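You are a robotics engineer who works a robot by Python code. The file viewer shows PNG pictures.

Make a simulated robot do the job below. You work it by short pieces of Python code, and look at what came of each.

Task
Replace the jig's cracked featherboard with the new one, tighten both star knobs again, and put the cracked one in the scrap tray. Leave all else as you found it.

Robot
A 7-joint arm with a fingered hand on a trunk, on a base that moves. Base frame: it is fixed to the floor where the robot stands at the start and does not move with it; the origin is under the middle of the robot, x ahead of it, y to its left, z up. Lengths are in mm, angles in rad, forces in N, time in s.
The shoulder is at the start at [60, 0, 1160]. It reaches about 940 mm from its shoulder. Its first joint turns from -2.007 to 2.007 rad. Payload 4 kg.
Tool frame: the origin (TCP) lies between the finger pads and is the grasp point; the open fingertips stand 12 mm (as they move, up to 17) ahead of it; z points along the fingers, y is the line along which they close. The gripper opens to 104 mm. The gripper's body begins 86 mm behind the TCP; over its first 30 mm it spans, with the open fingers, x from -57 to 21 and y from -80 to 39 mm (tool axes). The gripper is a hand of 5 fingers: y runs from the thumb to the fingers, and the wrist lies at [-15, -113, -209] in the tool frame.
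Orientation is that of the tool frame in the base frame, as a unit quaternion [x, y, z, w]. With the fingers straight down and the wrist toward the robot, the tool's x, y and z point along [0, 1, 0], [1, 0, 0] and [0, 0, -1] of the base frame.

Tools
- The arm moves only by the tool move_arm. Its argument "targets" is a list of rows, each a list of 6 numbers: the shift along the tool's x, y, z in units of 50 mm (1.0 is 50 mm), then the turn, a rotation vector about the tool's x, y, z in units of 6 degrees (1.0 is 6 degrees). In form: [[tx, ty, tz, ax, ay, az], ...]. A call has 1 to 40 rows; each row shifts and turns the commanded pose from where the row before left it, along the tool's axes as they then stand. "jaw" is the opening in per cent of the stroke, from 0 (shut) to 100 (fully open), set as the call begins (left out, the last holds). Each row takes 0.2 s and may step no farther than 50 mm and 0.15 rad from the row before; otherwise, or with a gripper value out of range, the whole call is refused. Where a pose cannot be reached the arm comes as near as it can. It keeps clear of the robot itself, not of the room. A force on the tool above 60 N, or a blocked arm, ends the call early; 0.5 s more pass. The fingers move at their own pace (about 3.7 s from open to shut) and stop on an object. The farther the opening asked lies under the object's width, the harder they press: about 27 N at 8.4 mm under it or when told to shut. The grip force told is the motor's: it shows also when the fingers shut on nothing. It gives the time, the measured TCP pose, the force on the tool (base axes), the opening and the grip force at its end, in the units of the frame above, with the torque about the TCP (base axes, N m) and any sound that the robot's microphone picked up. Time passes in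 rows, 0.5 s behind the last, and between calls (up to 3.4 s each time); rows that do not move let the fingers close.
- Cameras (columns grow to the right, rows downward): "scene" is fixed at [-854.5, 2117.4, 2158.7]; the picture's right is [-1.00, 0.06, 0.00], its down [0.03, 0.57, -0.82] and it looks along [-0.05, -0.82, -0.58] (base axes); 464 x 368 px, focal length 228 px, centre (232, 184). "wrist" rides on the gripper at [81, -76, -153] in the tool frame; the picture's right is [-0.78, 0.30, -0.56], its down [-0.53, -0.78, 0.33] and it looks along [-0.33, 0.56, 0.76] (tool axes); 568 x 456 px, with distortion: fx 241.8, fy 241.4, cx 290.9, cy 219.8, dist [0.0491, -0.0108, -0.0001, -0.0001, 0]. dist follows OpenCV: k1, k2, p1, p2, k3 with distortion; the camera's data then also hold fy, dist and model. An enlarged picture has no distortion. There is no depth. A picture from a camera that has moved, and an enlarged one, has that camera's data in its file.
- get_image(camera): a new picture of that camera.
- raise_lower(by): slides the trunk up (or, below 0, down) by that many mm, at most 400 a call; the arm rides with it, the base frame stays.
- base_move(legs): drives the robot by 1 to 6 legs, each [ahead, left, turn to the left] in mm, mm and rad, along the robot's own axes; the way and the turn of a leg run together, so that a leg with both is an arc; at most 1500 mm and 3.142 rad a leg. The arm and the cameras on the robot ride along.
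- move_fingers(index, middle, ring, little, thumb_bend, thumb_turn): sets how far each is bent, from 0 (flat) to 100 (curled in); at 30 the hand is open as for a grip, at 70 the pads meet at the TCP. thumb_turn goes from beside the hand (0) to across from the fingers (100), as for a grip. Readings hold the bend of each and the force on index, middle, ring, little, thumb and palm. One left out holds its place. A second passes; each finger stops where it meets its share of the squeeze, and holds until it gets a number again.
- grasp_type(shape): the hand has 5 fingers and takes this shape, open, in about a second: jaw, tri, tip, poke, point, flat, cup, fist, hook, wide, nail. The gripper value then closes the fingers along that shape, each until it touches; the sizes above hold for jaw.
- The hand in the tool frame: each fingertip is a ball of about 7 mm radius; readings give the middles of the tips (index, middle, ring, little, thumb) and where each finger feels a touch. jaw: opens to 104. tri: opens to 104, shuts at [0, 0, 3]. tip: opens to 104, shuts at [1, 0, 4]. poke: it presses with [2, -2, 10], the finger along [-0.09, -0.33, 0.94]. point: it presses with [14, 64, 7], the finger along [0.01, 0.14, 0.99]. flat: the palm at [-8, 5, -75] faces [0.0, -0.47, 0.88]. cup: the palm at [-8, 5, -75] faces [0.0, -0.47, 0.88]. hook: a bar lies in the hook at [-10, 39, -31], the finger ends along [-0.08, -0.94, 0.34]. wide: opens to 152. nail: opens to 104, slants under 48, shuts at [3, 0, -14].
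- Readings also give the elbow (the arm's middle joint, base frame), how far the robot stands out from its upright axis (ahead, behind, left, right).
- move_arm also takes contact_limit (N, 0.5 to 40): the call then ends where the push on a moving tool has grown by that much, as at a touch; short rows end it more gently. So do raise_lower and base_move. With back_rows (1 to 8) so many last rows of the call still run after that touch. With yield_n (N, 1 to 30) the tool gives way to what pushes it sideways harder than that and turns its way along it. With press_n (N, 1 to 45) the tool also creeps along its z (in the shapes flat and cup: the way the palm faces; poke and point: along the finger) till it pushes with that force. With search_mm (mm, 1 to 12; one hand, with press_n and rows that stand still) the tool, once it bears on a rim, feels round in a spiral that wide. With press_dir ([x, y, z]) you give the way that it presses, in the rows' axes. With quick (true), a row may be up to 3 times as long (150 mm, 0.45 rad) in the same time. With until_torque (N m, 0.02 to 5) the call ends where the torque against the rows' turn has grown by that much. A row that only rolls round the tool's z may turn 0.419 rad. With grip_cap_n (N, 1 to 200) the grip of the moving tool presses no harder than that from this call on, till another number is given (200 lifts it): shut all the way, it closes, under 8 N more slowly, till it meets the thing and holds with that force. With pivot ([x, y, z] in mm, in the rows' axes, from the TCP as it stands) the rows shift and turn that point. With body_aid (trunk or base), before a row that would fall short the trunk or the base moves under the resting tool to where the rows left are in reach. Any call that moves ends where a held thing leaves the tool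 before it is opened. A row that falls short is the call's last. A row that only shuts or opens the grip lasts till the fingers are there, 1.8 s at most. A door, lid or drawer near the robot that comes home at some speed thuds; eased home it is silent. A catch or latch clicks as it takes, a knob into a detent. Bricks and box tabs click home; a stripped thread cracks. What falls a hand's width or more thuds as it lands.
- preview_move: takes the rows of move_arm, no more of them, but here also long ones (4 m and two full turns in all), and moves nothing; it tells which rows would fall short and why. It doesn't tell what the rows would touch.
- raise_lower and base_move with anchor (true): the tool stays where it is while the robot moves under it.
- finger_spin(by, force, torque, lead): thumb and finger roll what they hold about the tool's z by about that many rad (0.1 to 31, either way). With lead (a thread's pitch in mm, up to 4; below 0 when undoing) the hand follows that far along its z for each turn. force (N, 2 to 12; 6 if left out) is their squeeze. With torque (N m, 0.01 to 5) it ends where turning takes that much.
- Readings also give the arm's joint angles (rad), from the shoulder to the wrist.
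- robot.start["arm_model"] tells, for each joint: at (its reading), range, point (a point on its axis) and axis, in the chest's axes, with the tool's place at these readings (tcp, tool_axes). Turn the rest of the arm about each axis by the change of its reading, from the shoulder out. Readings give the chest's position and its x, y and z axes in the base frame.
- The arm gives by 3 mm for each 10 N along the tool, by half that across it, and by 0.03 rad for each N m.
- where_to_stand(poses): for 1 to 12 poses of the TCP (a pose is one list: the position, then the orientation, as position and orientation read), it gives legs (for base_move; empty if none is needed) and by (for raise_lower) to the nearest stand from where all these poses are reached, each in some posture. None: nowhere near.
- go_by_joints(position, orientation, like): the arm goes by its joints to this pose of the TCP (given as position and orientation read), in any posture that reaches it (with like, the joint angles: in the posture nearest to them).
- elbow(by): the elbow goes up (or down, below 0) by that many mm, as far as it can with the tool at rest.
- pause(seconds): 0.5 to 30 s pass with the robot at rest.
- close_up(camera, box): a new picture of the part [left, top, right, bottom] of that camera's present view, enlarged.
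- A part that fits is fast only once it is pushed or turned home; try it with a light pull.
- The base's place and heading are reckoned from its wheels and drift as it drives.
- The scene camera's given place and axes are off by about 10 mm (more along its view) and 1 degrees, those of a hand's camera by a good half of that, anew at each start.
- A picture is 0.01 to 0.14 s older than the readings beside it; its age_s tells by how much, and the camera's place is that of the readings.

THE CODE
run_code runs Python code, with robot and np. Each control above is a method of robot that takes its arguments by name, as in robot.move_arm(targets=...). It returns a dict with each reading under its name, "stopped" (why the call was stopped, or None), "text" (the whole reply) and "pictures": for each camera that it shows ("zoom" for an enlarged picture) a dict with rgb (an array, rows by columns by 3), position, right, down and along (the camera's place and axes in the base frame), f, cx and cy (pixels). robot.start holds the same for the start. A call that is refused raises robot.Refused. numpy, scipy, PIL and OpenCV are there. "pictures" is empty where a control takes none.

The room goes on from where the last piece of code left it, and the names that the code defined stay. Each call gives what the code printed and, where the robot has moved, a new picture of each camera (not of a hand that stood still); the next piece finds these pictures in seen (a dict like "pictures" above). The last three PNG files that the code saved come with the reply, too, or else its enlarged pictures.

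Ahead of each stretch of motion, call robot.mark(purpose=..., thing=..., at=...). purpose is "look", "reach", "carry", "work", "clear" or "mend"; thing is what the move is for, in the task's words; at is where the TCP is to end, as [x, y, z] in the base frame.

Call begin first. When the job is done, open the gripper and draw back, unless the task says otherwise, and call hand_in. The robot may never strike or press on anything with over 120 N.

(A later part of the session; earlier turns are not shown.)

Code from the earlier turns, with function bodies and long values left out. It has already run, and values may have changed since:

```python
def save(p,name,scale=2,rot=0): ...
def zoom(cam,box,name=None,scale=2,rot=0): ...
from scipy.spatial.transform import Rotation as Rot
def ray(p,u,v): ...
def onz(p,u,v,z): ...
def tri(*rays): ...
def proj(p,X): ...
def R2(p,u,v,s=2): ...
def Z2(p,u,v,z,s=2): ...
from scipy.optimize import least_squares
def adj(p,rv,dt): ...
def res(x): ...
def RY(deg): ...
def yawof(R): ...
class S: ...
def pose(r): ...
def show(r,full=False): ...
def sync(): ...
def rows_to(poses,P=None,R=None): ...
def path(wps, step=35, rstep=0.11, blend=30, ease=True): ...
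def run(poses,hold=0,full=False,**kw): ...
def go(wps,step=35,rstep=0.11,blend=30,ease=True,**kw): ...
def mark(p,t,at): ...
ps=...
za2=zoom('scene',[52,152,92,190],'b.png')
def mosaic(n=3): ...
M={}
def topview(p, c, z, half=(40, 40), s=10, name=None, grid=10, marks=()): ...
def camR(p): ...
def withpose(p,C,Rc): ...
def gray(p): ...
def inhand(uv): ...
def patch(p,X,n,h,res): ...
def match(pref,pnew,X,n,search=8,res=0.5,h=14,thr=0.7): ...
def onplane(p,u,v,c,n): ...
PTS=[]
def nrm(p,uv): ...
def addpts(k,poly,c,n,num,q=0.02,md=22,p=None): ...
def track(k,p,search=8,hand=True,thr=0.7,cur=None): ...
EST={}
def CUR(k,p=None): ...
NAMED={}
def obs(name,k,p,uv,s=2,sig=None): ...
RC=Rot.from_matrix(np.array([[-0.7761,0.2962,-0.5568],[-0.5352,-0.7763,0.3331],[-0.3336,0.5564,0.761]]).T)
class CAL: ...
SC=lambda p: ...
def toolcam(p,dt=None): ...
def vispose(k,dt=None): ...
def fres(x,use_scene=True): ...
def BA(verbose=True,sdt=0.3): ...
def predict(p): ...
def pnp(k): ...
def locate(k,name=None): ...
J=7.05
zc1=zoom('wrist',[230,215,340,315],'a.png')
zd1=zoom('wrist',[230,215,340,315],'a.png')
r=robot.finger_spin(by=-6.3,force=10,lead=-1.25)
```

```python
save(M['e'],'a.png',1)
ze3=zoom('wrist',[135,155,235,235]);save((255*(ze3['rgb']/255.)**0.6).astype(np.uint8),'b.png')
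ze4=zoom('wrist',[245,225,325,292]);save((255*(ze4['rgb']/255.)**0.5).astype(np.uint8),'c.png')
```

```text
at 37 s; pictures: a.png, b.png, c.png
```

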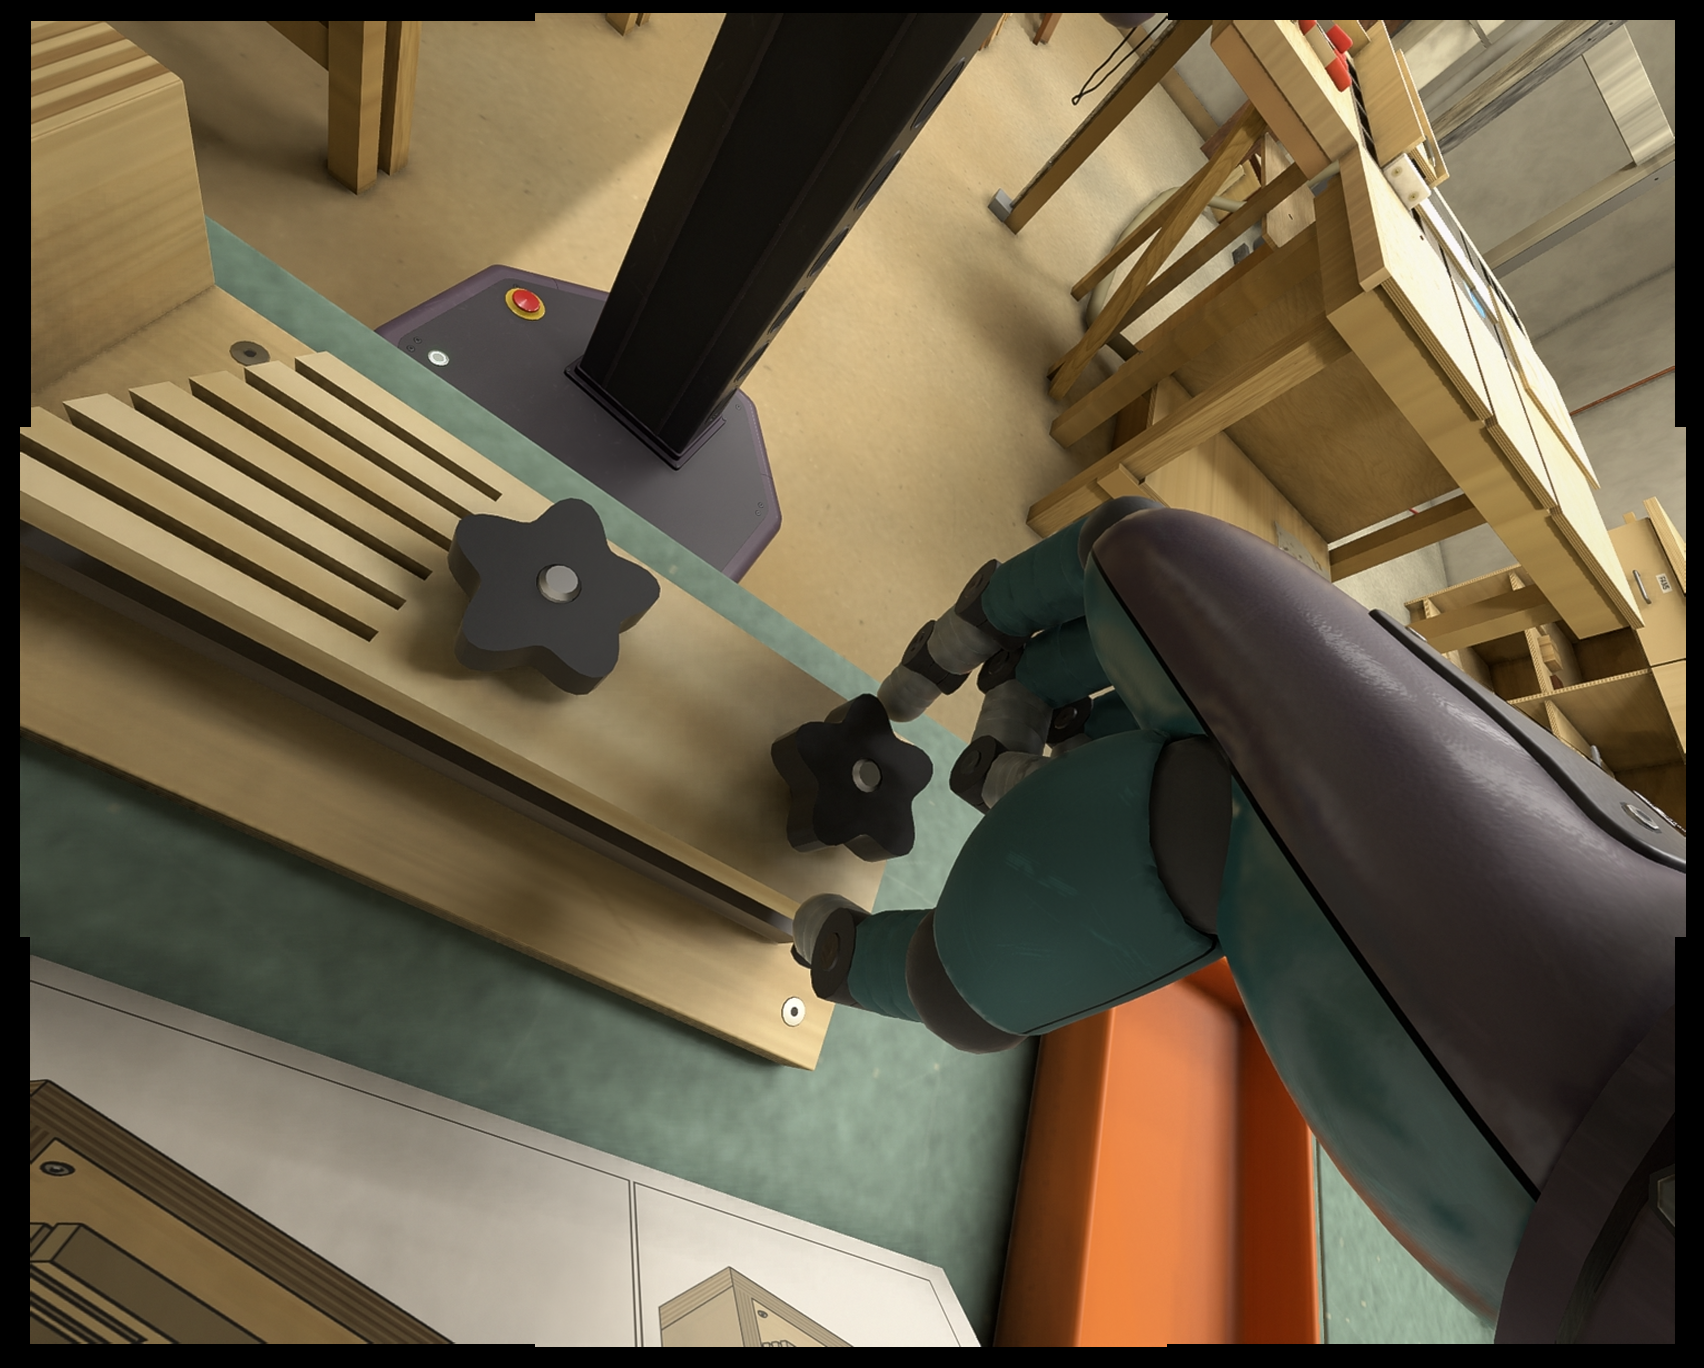

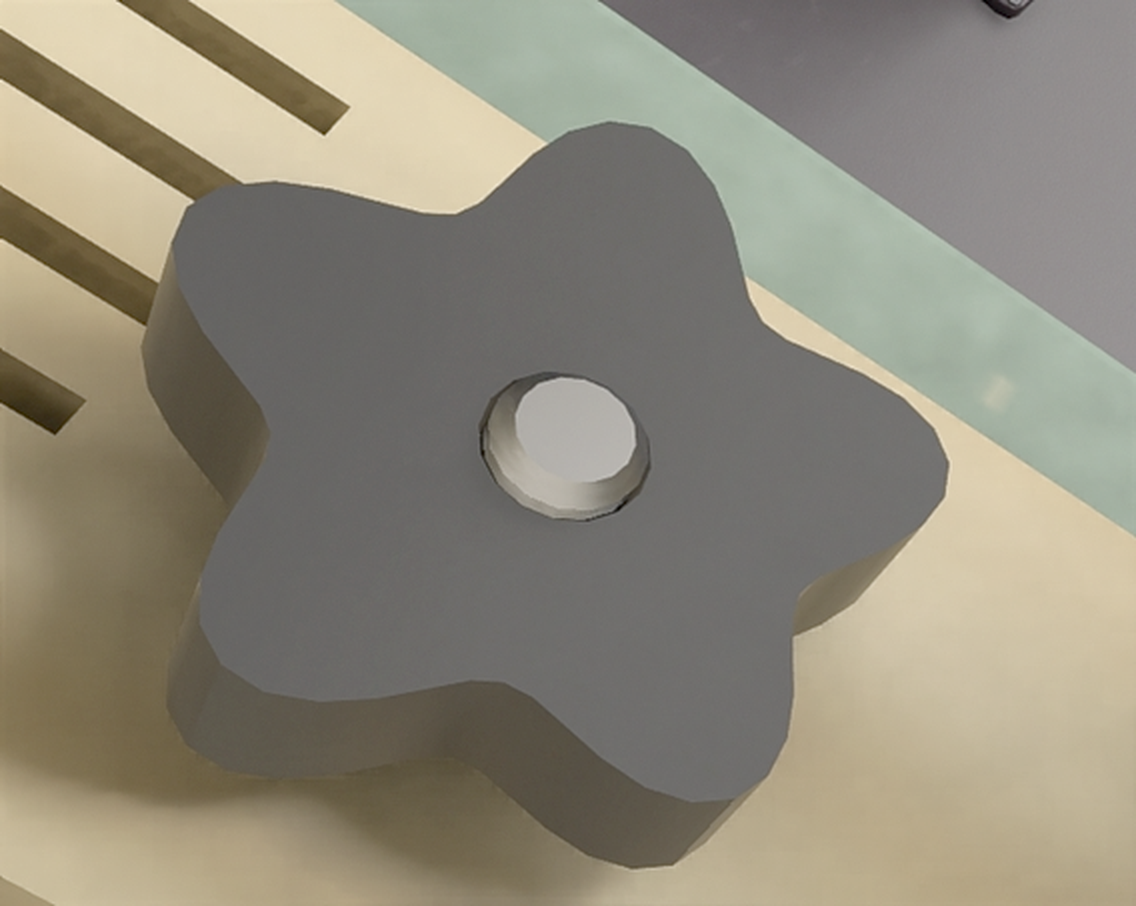

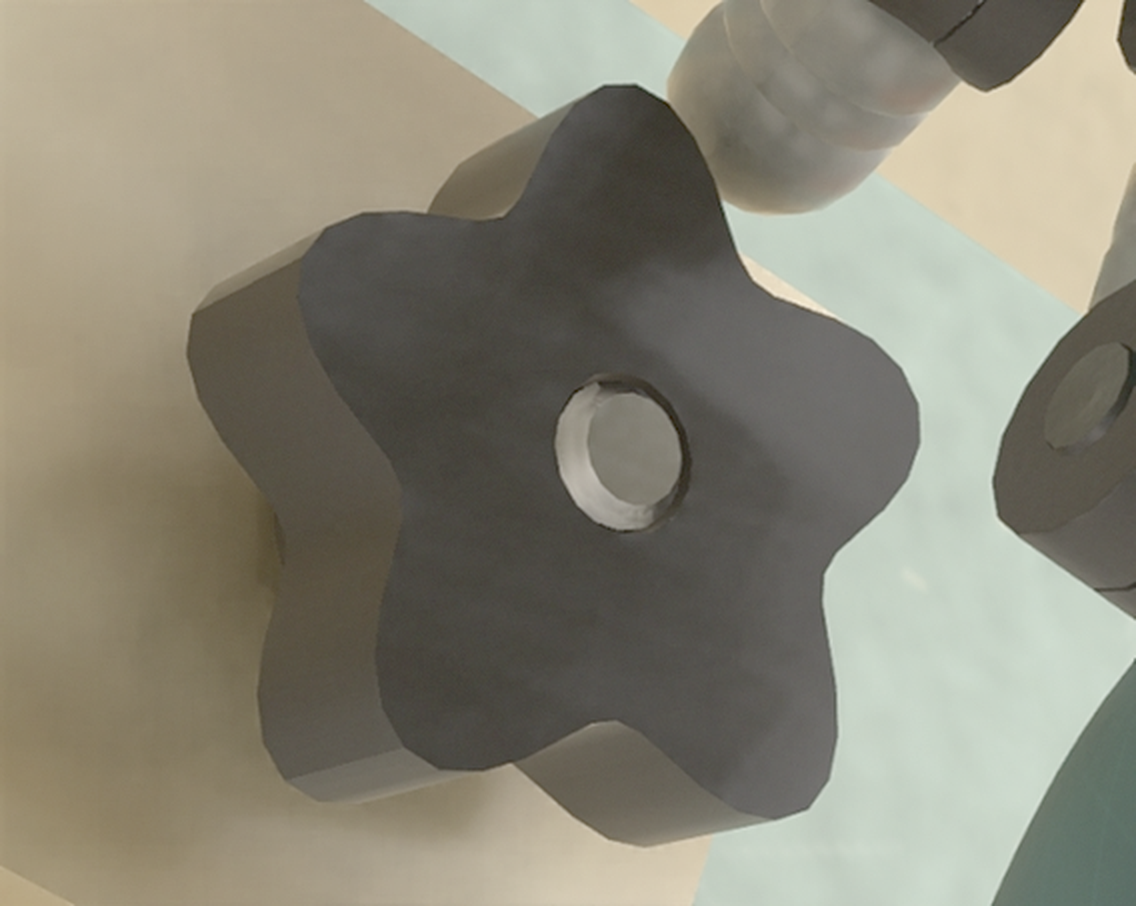

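```python
obs('stud1','e',ze4,(635,448));obs('stud1','c',zc1,(644,438));obs('stud1','d',zd1,(660.5,459.5))
obs('screw far','c',zc1,(129.5,31));obs('screw far','d',zd1,(141.5,47))
obs('screw far','e',M['e'],(793.5,1011),1);obs('screw3','e',M['e'],(249.5,353),1)
obs('x3','e',M['e'],(632,1181),1);obs('x2','e',M['e'],(930,1279),1)
obs('stud2','e',ze3,(576,429));obs('stud2','S',za2,(390,383.5),sig=1.2)
BA(2,sdt=1.0)
def star(n=80):
    th=np.arange(n)*2*np.pi/n;r=17.55+3.45*np.cos(5*th);return np.stack([r*np.cos(th),r*np.sin(th),0*th],1)
def fitstar(p,uvs,c,free_xy=False):
    def f(x):
        X=np.array([Z2(p,u,v,x[0]) for u,v in uvs])[:,:2]-c-x[4:6]
        return np.r_[np.hypot(*X.T)-(x[2]+x[3]*np.cos(5*(np.arctan2(X[:,1],X[:,0])-np.radians(x[1])))),x[4:6]*30]
    s=min([least_squares(f,[941,a,17.5,3.5,0,0],bounds=([900,-200,10,0,-9,-9],[1000,200,25,9,9,9])) for a in(0,24,48)],key=lambda s:s.cost);return s.x,np.abs(s.fun[:-2]).max()
s1=NAMED['stud1']['X'];s2=NAMED['stud2']['X']
print(fitstar(CUR('e',ze4),[(604,86),(638,85),(670,105),(715,185),(755,280),(835,316),(903,372),(919,440),(880,505),(825,570),(836,720),(808,810),(740,808),(615,720),(480,771),(405,748),(377,660),(400,490),(299,290),(325,230),(365,212),(505,217),(550,140)],s1[:2]))
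print(fitstar(CUR('e',ze3),[(610,122),(685,149),(715,185),(748,290),(765,324),(865,371),(935,429),(949,463),(922,531),(800,594),(789,735),(736,798),(695,802),(535,694),(470,681),(325,702),(222,666),(201,623),(271,435),(173,245),(187,207),(272,181),(458,214)],s2[:2]))
print(fitstar(CUR('d',zd1),[(545,221),(575,229),(640,287),(675,290),(735,271),(775,290),(791,330),(781,440),(835,530),(846,580),(820,620),(735,624),(680,720),(630,747),(595,715),(540,589),(440,550),(415,490),(498,385),(502,250)],s1[:2]))
print(np.linalg.norm(s1-s2),np.degrees(np.arctan2((s2-s1)[0],-(s2-s1)[1])))
```

```text
it 13 mount [-14.61   1.36  -0.96  -2.     6.37   9.05] bench z 858.40 pp [-0.09 -0.16]
a 150 med 0.13 [-15.07   2.04  -1.01   6.48  -2.08  -9.03] [ 1.12 -0.98  0.22]
b 141 med 0.21 [-15.57   1.55  -2.5    5.89  -0.59  -9.31] [ 0.66  0.96 -1.05]
0 63 med 0.19 [-14.74   2.09  -0.34   6.8   -1.84  -8.78] [-1.   -0.64 -0.57]
c 95 med 0.18 [-13.8    0.71  -1.55   6.65  -0.87  -7.73] [ 0.02 -0.51  0.99]
d 97 med 0.17 [-14.18   0.61   0.38   7.09  -0.4   -9.29] [-1.49 -0.22 -1.47]
e 15 med 0.19 [-14.9    1.2   -0.78  -6.8    1.49  -8.12] [ 0.46 -0.87 -0.82]
S 19 med 0.53 [ -7.47  18.01 -12.51  -1.03   5.42  -1.14] 
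stud1 [565.47 243.86 943.46]
screw far [603.57 285.9  876.45]
screw near [517.98 275.69 877.29]
base c [614.55 299.53 874.27]
base c2 [505.01 286.15 874.36]
top c [534.61 265.26 921.79]
top c2 [589.94 272.03 921.49]
top cb [534.62 265.18 905.8 ]
low cb [534.61 265.3  877.24]
low c2 [590.28 271.89 890.89]
screw3 [544.17  64.51 876.22]
fence c [536.38  30.51 934.13]
bench corner [438.97 579.68 858.59]
sheet foot [830.78 398.65 860.6 ]
x1 [720.72 275.98 983.02]
x2 [642.97 366.85 870.66]
x3 [655.62 267.66 871.1 ]
sheet TR [ 839.21  -22.76 1123.94]
stud2 [574.66 164.21 942.07]
(array([942.44,  -9.66,  17.48,   3.46,  -0.  ,  -0.  ]), np.float64(0.35682276431919036))
(array([939.95, -10.83,  17.7 ,   3.53,  -0.  ,   0.  ]), np.float64(0.29015595998909305))
(array([941.31, -11.49,  17.47,   3.5 ,   0.  ,   0.  ]), np.float64(0.2417417760396603))
80.19118431186847 6.582495840327265
at 37 s; pictures: none, as the robot has not moved
```

```python
import time
for n in('stud1','stud2','screw far','screw3','x2','x3'):
    t=NAMED[n]
    print(n,{k:np.round(((lambda Y:Y[:2]/Y[2])(EST[k][1].inv().apply(t['X']-EST[k][0]))-o[0])*np.linalg.norm(t['X']-EST[k][0]),2).tolist() for k,o in t['obs'].items()})
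t0=time.time()
for row in ([0,0,0,0,0,0],[20,0,0,0,0,0],[0,20,0,0,0,0],[0,0,20,0,0,0],[0,4,0,0,0,0]):
    q=robot.preview_move(targets=[row]);print(q['text'])
print(q.keys(),time.time()-t0)
```

```text
stud1 {'a': [0.23, -0.26], 'S': [-0.84, -0.8], 'b': [-0.05, 0.08], 'e': [0.01, 0.03], 'c': [0.01, 0.01], 'd': [0.04, 0.08]}
stud2 {'e': [0.02, 0.04], 'S': [1.21, -1.58]}
screw far {'a': [0.09, 0.06], 'S': [0.29, 0.36], 'b': [0.03, 0.13], 'c': [0.03, -0.04], 'd': [0.01, 0.03], 'e': [-0.04, -0.06]}
screw3 {'b': [-0.06, -0.01], 'S': [0.15, -0.11], 'e': [0.03, -0.0]}
x2 {'a': [1.19, -2.21], 'S': [-0.53, 0.88], 'b': [0.05, 0.05], 'e': [0.02, -0.0]}
x3 {'a': [-0.14, 0.37], 'S': [0.95, 0.5], 'b': [0.19, 0.16], 'e': [0.08, 0.14]}
every row is in reach
fingertips at the last pose, as now bent (base frame): [[535.0, 245.0, 938.0], [570.0, 257.0, 989.0], [571.0, 275.0, 997.0], [571.0, 286.0, 1004.0], [598.0, 253.0, 938.0]]
would fall short: row 1 (row 1: joint 6, 7 at its end (1 is at the shoulder); short by 690.0 mm and 0.0 rad; no clear posture reaches the last pose from here; it does with the base 318.0 mm ahead and -318.0 to the left; with body_aid the robot looks for a place from which the rows are in reach)
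fingertips at the last pose, as now bent (base frame): [[662.0, -747.0, 931.0], [697.0, -735.0, 983.0], [698.0, -717.0, 991.0], [698.0, -706.0, 998.0], [725.0, -739.0, 931.0]]
would fall short: row 1 (row 1: the arm would meet the robot's body; short by 631.0 mm and 0.0 rad; another posture of the arm reaches the last pose; with body_aid the robot looks for a place from which the rows are in reach)
fingertips at the last pose, as now bent (base frame): [[-457.0, 118.0, 949.0], [-422.0, 130.0, 1000.0], [-421.0, 147.0, 1008.0], [-421.0, 158.0, 1015.0], [-393.0, 126.0, 949.0]]
would fall short: row 1 (row 1: joint 4 at its end (1 is at the shoulder); short by 820.0 mm and 0.0 rad; no clear posture reaches the last pose from here; with body_aid the robot looks for a place from which the rows are in reach)
fingertips at the last pose, as now bent (base frame): [[523.0, 250.0, -62.0], [558.0, 262.0, -11.0], [559.0, 280.0, -3.0], [559.0, 291.0, 4.0], [587.0, 258.0, -62.0]]
every row is in reach
fingertips at the last pose, as now bent (base frame): [[337.0, 220.0, 940.0], [372.0, 232.0, 991.0], [373.0, 249.0, 1000.0], [372.0, 260.0, 1007.0], [400.0, 228.0, 940.0]]
dict_keys(['stopped', 'text', 'every row is in reach', 'fingertips at the last pose, as now bent (base frame)', 'pictures']) 4.950336694717407
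at 37 s; pictures: scene, wrist
```

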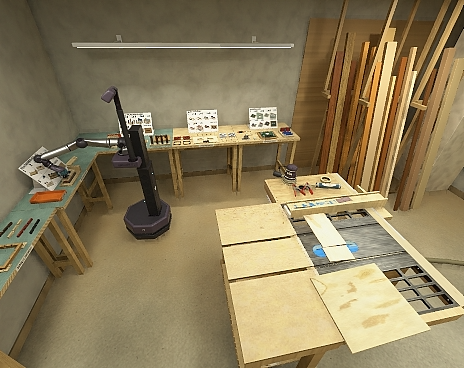

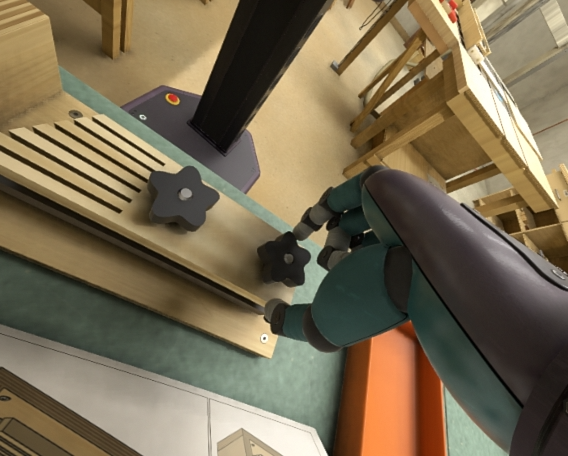

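```python
FK='fingertips at the last pose, as now bent (base frame)'
def getcmd(setit=True):
    ft=np.array(S.last['fingertips']);A=[];B=[]
    for row in ([0,0,0],[0.007,0.007,0.007],[3.013,0.013,-0.013],[0,-2.005,-3.005],[40,0,0],[0,40,0]):
        q=robot.preview_move(targets=[row+[0,0,0]]);A.append(ft+np.array(row)*50);B.append(np.array(q[FK]))
    A=np.vstack(A);B=np.vstack(B);R,_=Rot.align_vectors(B-B.mean(0),A-A.mean(0));P=(B-R.apply(A)).mean(0)
    print('cmd',P,'yaw %.2f'%yawof(R),'zax',R.apply([0,0,1])[:2]*57.3,'diff to tracked',P-S.P,np.degrees((R*S.R.inv()).as_rotvec()))
    if setit: S.P,S.R=P,R
    return P,R
getcmd()
def rollposes(P,y0,y1,step=20):
    n=int(np.ceil(abs(y1-y0)/step));w=np.array([0.4,0.8]+[1]*max(n-2,0)+[0.8,0.4]);ys=y0+(y1-y0)*np.cumsum(w)/w.sum()
    return [(np.array(P,float),RY(y)) for y in ys]
K1=np.array([565.5,243.9]);y0=yawof(S.R)%360
ps=path([([565.5,244.3,940.5],RY(y0-24))],rstep=0.12,ease=False)+rollposes([565.5,244.3,940.5],y0-24,-85,16)
print(len(ps),robot.preview_move(targets=rows_to(ps))['text'])
mark('work','first star knob',[565.5,244,940.5])
r=run(ps,jaw=54,full=True)
locate('f','a.png');getcmd(False)
```

```text
Traceback (most recent call last):
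  File "code26", line 10, in <module>
    getcmd()
    ~~~~~~^^
  File "code26", line 5, in getcmd
    q=robot.preview_move(targets=[row+[0,0,0]]);A.append(ft+np.array(row)*50);B.append(np.array(q[FK]))
Refused: 40 is not a number from -30 to 30
at 37 s; pictures: scene, wrist
```

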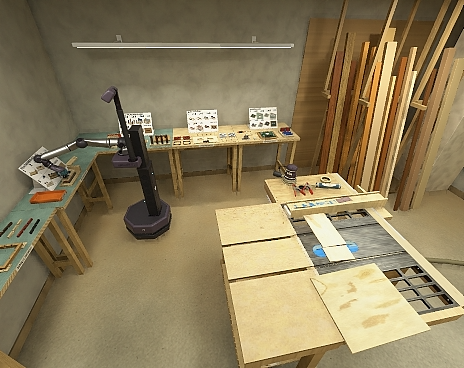

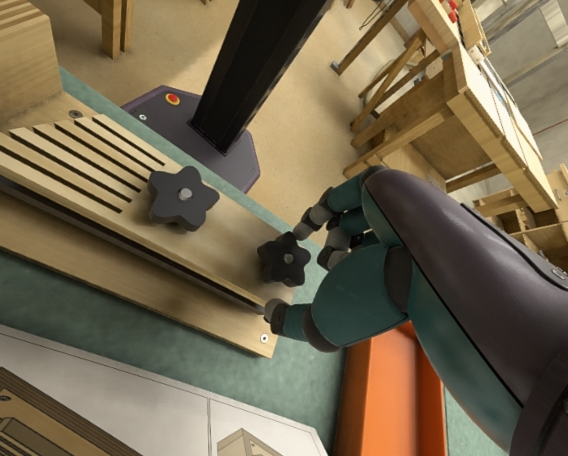

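```python
def getcmd(setit=True):
    ft=np.array(S.last['fingertips']);A=[];B=[]
    for row in ([0,0,0],[0.007,0.007,0.007],[1.013,0.013,-0.013],[0,-1.005,-1.005],[30,0,0],[0,30,0]):
        q=robot.preview_move(targets=[row+[0,0,0]]);A.append(ft+np.array(row)*50);B.append(np.array(q[FK]))
    A=np.vstack(A);B=np.vstack(B);R,_=Rot.align_vectors(B-B.mean(0),A-A.mean(0));P=(B-R.apply(A)).mean(0)
    print('cmd',P,'yaw %.2f'%yawof(R),'zax',R.apply([0,0,1])[:2]*57.3,'diff to tracked',P-S.P,np.degrees((R*S.R.inv()).as_rotvec()))
    if setit: S.P,S.R=P,R
    return P,R
getcmd()
def rollposes(P,y0,y1,step=20):
    n=int(np.ceil(abs(y1-y0)/step));w=np.array([0.4,0.8]+[1]*max(n-2,0)+[0.8,0.4]);ys=y0+(y1-y0)*np.cumsum(w)/w.sum()
    return [(np.array(P,float),RY(y)) for y in ys]
K1=np.array([565.5,243.9]);y0=yawof(S.R)%360
ps=path([([565.5,244.3,940.5],RY(y0-24))],rstep=0.12,ease=False)+rollposes([565.5,244.3,940.5],y0-24,-85,16)
print(len(ps),robot.preview_move(targets=rows_to(ps))['text'])
print(robot.preview_move(targets=rows_to(ps+rollposes([565.5,244.3,940.5],-85,-160,16)))['text'])
```

```text
cmd [566.88 249.16 941.43] yaw -172.70 zax [-0.68  0.29] diff to tracked [0.18 5.36 2.43] [  -1.06    0.45 -179.75]
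22 every row is in reach
fingertips at the last pose, as now bent (base frame): [[568.0, 212.0, 936.0], [557.0, 248.0, 988.0], [540.0, 249.0, 996.0], [529.0, 249.0, 1003.0], [563.0, 276.0, 937.0]]
every row is in reach
fingertips at the last pose, as now bent (base frame): [[535.0, 233.0, 936.0], [566.0, 253.0, 988.0], [563.0, 270.0, 996.0], [561.0, 281.0, 1003.0], [595.0, 255.0, 937.0]]
at 37 s; pictures: scene, wrist
```

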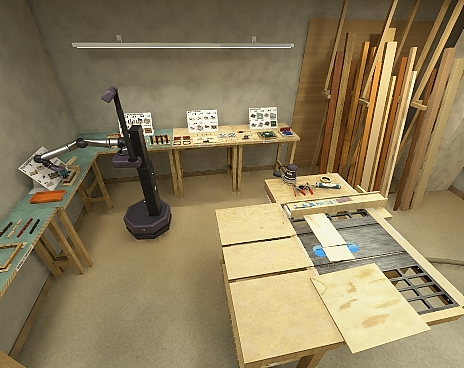

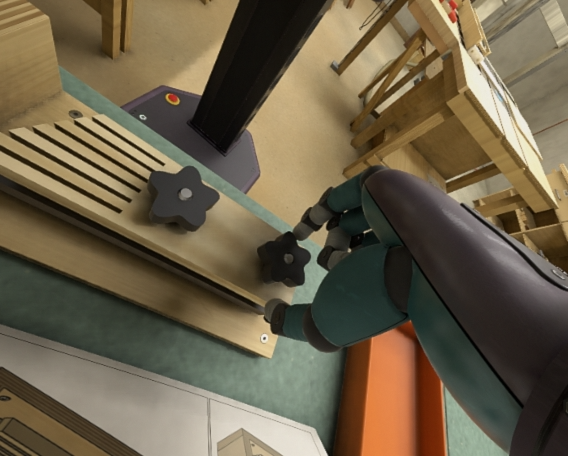

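```python
PK=np.array([565.5,244.3,940.5])
ps=path([(PK,RY(y0-24))],rstep=0.12,ease=False)+rollposes(PK,y0-24,-117,16)
mark('work','first star knob',PK)
r=run(ps,jaw=54,full=True)
locate('f','a.png')
```

```text
clock: 42.9
position: [563.9, 244.8, 940.9]
orientation: [0.973, -0.232, -0.001, 0.0]
ft_force: [-0.1, -0.4, 0.0]
wrist_torque: [0.02, 0.03, -0.05]
width: 57.3
grip_force: 0.0
shape: tip
bend: [48.0, 93.0, 95.0, 96.0, 47.0, 100.0]
finger forces: [0.0, 0.1, 0.0, 0.0, 0.0, 0.1]
fingertips: [[-0.2, 34.9, 4.3], [-8.0, -3.7, -48.3], [-24.8, -6.9, -55.2], [-36.9, -8.3, -61.9], [-0.3, -35.3, 2.4]]
joint angles: [-0.911, 1.363, -1.011, 0.803, 0.534, 1.766, 2.285]
elbow: [266.7, 269.3, 1231.0]
joints allow a turn about the tool's z of: [0.698, -5.76]
trunk travel left (down, up): [-740.0, 250.0]
robot x, y, heading: [1.3, -2.5, 0.003]
stands out: [661.0, 276.0, 410.0, 276.0]
chest position: [1.5, 4.3, 1159.6]
chest axes: [[1.0, 0.0, -0.0017], [0.0, 1.0, -0.0021], [0.0017, 0.0021, 1.0]]
   meas-cmd [-1.6  0.5  0.4] [0.03 0.11 0.18]
vis f (40, 39, 0.15) P [564.46 244.8  940.09] yaw -116.78 zax [ 0.12 -0.2 ] | vis-cmd [-1.04  0.5  -0.41] [-0.2  -0.12  0.22] | vis-read [ 0.56  0.   -0.81]
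at 43 s; pictures: scene, wrist, a.png
```

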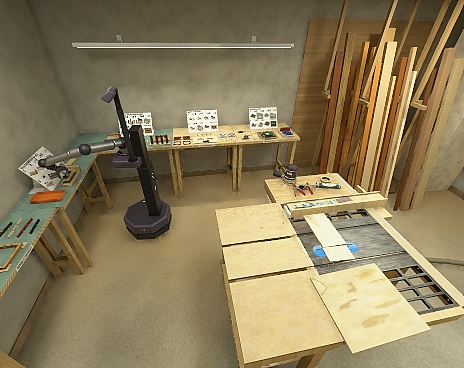

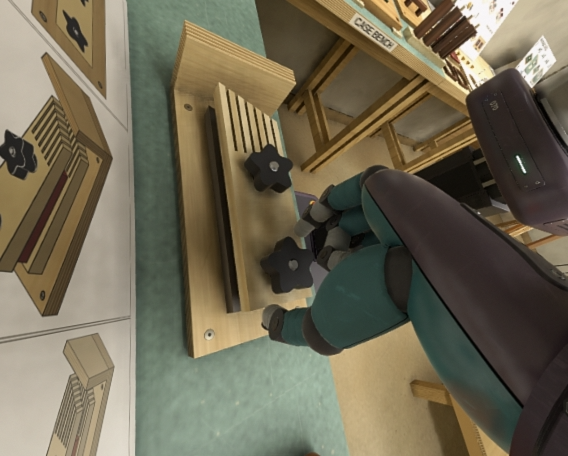

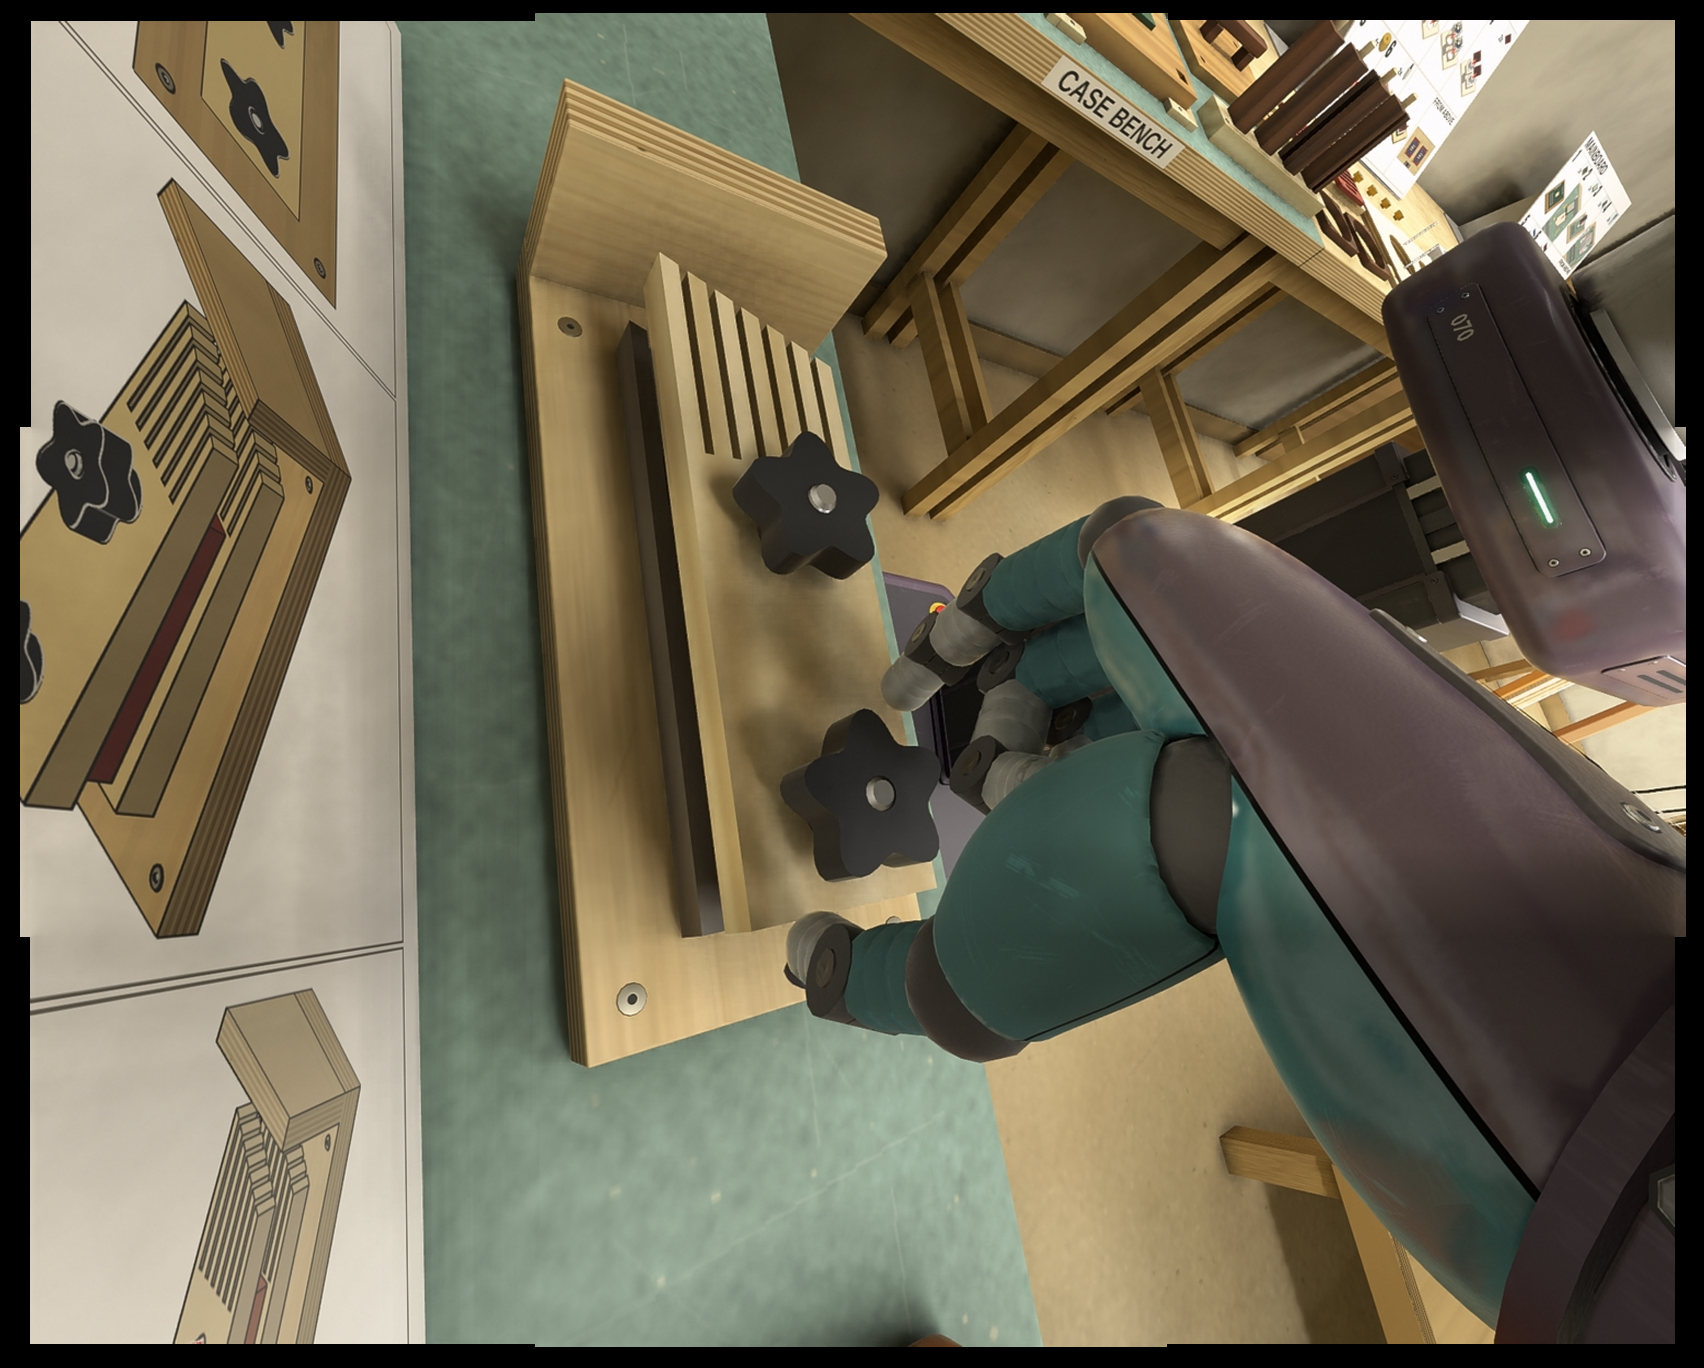

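```python
zf1=zoom('wrist',[255,230,335,295],'a.png');zf2=zoom('wrist',[230,135,310,200],'b.png')
r=run([],hold=1,jaw=0,grip_cap_n=12,full=True)
```

```text
clock: 45.0
position: [564.0, 245.1, 940.6]
orientation: [0.973, -0.231, -0.002, 0.0]
ft_force: [-0.9, 0.5, 0.9]
mean force: [-0.32, 0.19, 0.02]
wrist_torque: [0.02, 0.05, 0.02]
width: 28.6
grip_force: 12.2
shape: tip
bend: [60.0, 98.0, 100.0, 100.0, 57.0, 100.0]
finger forces: [11.2, 0.0, 0.0, 0.1, 10.8, 0.0]
fingertips: [[0.0, 19.2, 3.5], [-8.1, -3.5, -54.3], [-24.9, -7.2, -63.2], [-35.2, -7.8, -67.5], [-0.1, -26.5, 3.2]]
touch: [[0.4, 15.2, 4.1], -, -, -, [0.8, -21.3, 3.1]]
joint angles: [-0.911, 1.363, -1.009, 0.803, 0.534, 1.765, 2.281]
elbow: [266.7, 269.3, 1231.0]
joints allow a turn about the tool's z of: [0.698, -5.76]
trunk travel left (down, up): [-740.0, 250.0]
robot x, y, heading: [1.3, -2.5, 0.003]
stands out: [661.0, 276.0, 410.0, 276.0]
chest position: [1.5, 4.4, 1159.6]
chest axes: [[1.0, 0.0, -0.0017], [0.0, 1.0, -0.0022], [0.0017, 0.0022, 1.0]]
   meas-cmd [-1.5  0.8  0.1] [0.05 0.22 0.29]
at 45 s; pictures: scene, wrist, a.png, b.png
```

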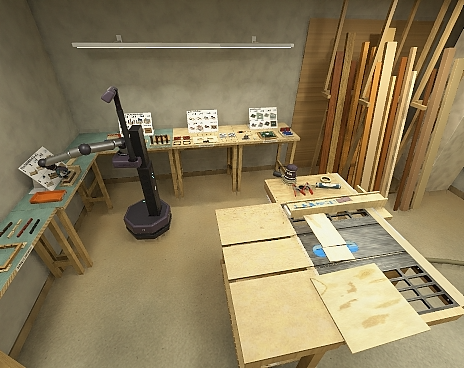

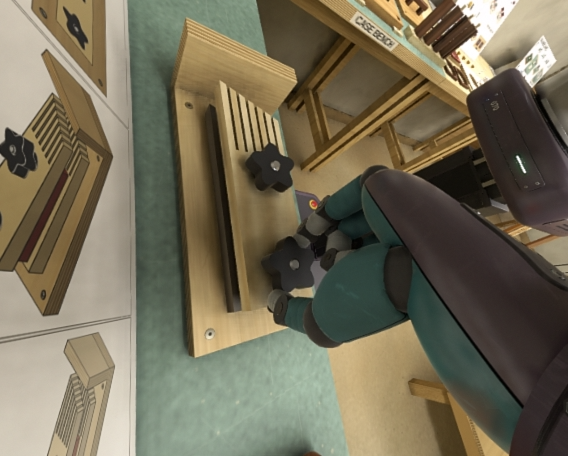

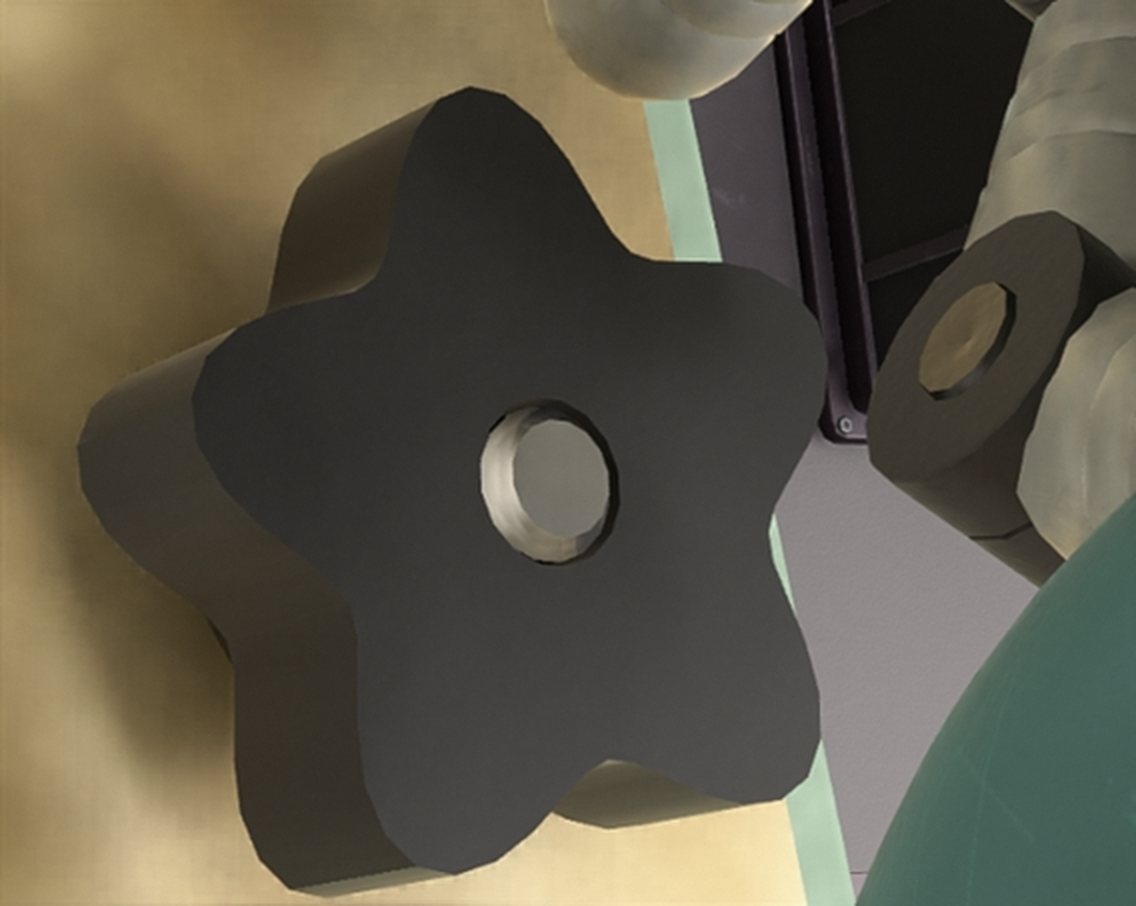

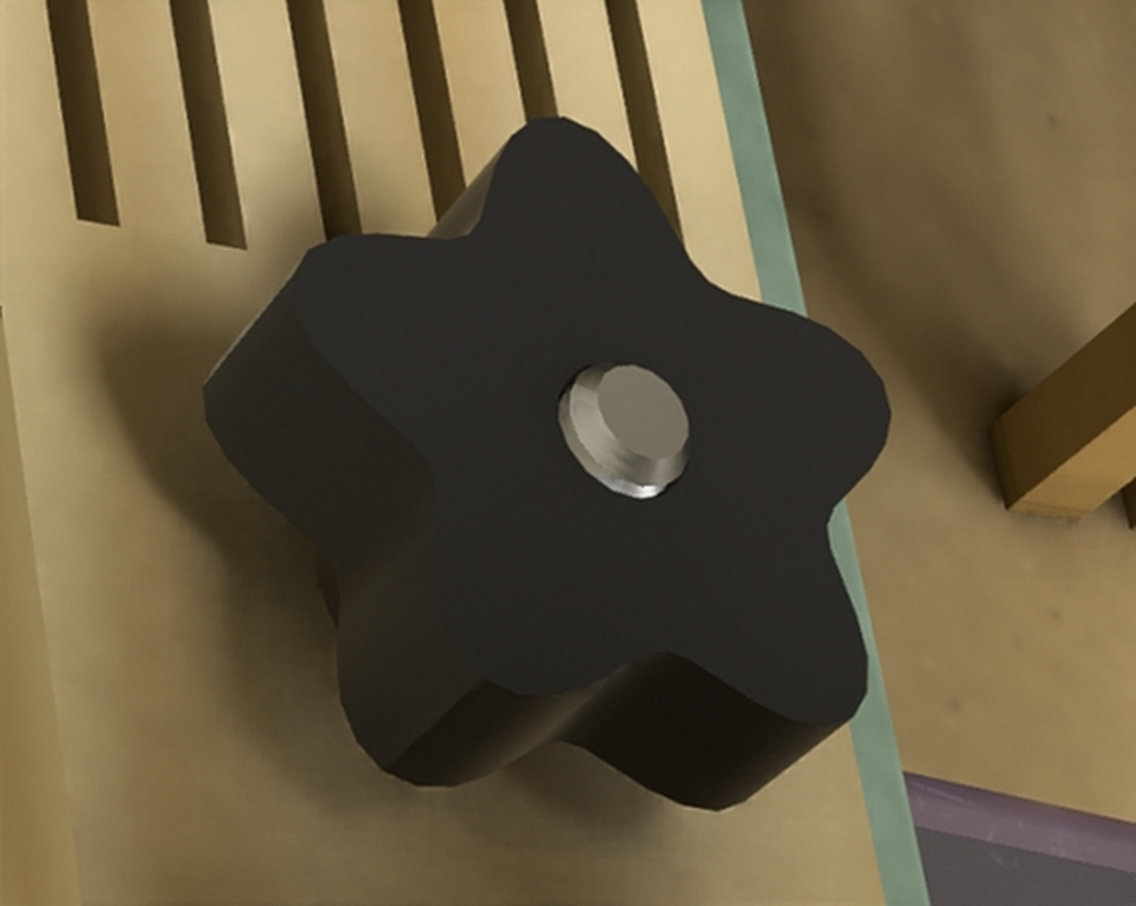

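```python
obs('stud1','f',zf1,(561,478));obs('stud2','f',zf2,(643,411));obs('screw far','f',M['f'],(631.5,998.5),1)
ps=rollposes(PK,-117,135,18)+[(PK+[0,0,2.5],RY(135))]
r=run(ps,full=True)
locate('g','a.png')
zg1=zoom('wrist',[255,230,335,295],'b.png')
```

```text
clock: 49.0
position: [565.1, 245.0, 941.3]
orientation: [-0.381, 0.925, 0.0, 0.004]
ft_force: [-1.2, -1.7, -1.6]
wrist_torque: [-0.03, -0.03, -0.04]
width: 27.0
grip_force: 12.3
shape: tip
bend: [60.0, 100.0, 100.0, 100.0, 57.0, 100.0]
finger forces: [11.1, 0.1, 0.1, 0.1, 10.8, 0.0]
fingertips: [[0.0, 19.2, 3.5], [-7.8, -1.8, -58.9], [-25.6, -3.8, -66.0], [-36.5, -5.2, -71.7], [-0.1, -26.5, 3.2]]
touch: [[-0.3, 15.4, 4.4], -, -, -, [0.2, -21.5, 3.1]]
joint angles: [0.155, 1.353, 1.117, 0.986, -0.476, 1.405, -1.765]
elbow: [397.2, -52.5, 1235.9]
joints allow a turn about the tool's z of: [5.061, -1.396]
trunk travel left (down, up): [-740.0, 250.0]
robot x, y, heading: [1.3, -2.5, 0.003]
stands out: [718.0, 276.0, 304.0, 276.0]
chest position: [3.0, 0.8, 1160.1]
chest axes: [[1.0, -0.0001, -0.0026], [0.0001, 1.0, -0.001], [0.0026, 0.001, 1.0]]
   meas-cmd [-0.4  0.7 -1.7] [ 0.18 -0.42 -0.23]
vis g (17, 17, 0.16) P [566.4  244.61 940.62] yaw 134.49 zax [0.55 0.16] | vis-cmd [ 0.9   0.31 -2.38] [ 0.16 -0.55 -0.51] | vis-read [ 1.3  -0.39 -0.68]
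at 49 s; pictures: scene, wrist, a.png, b.png
```

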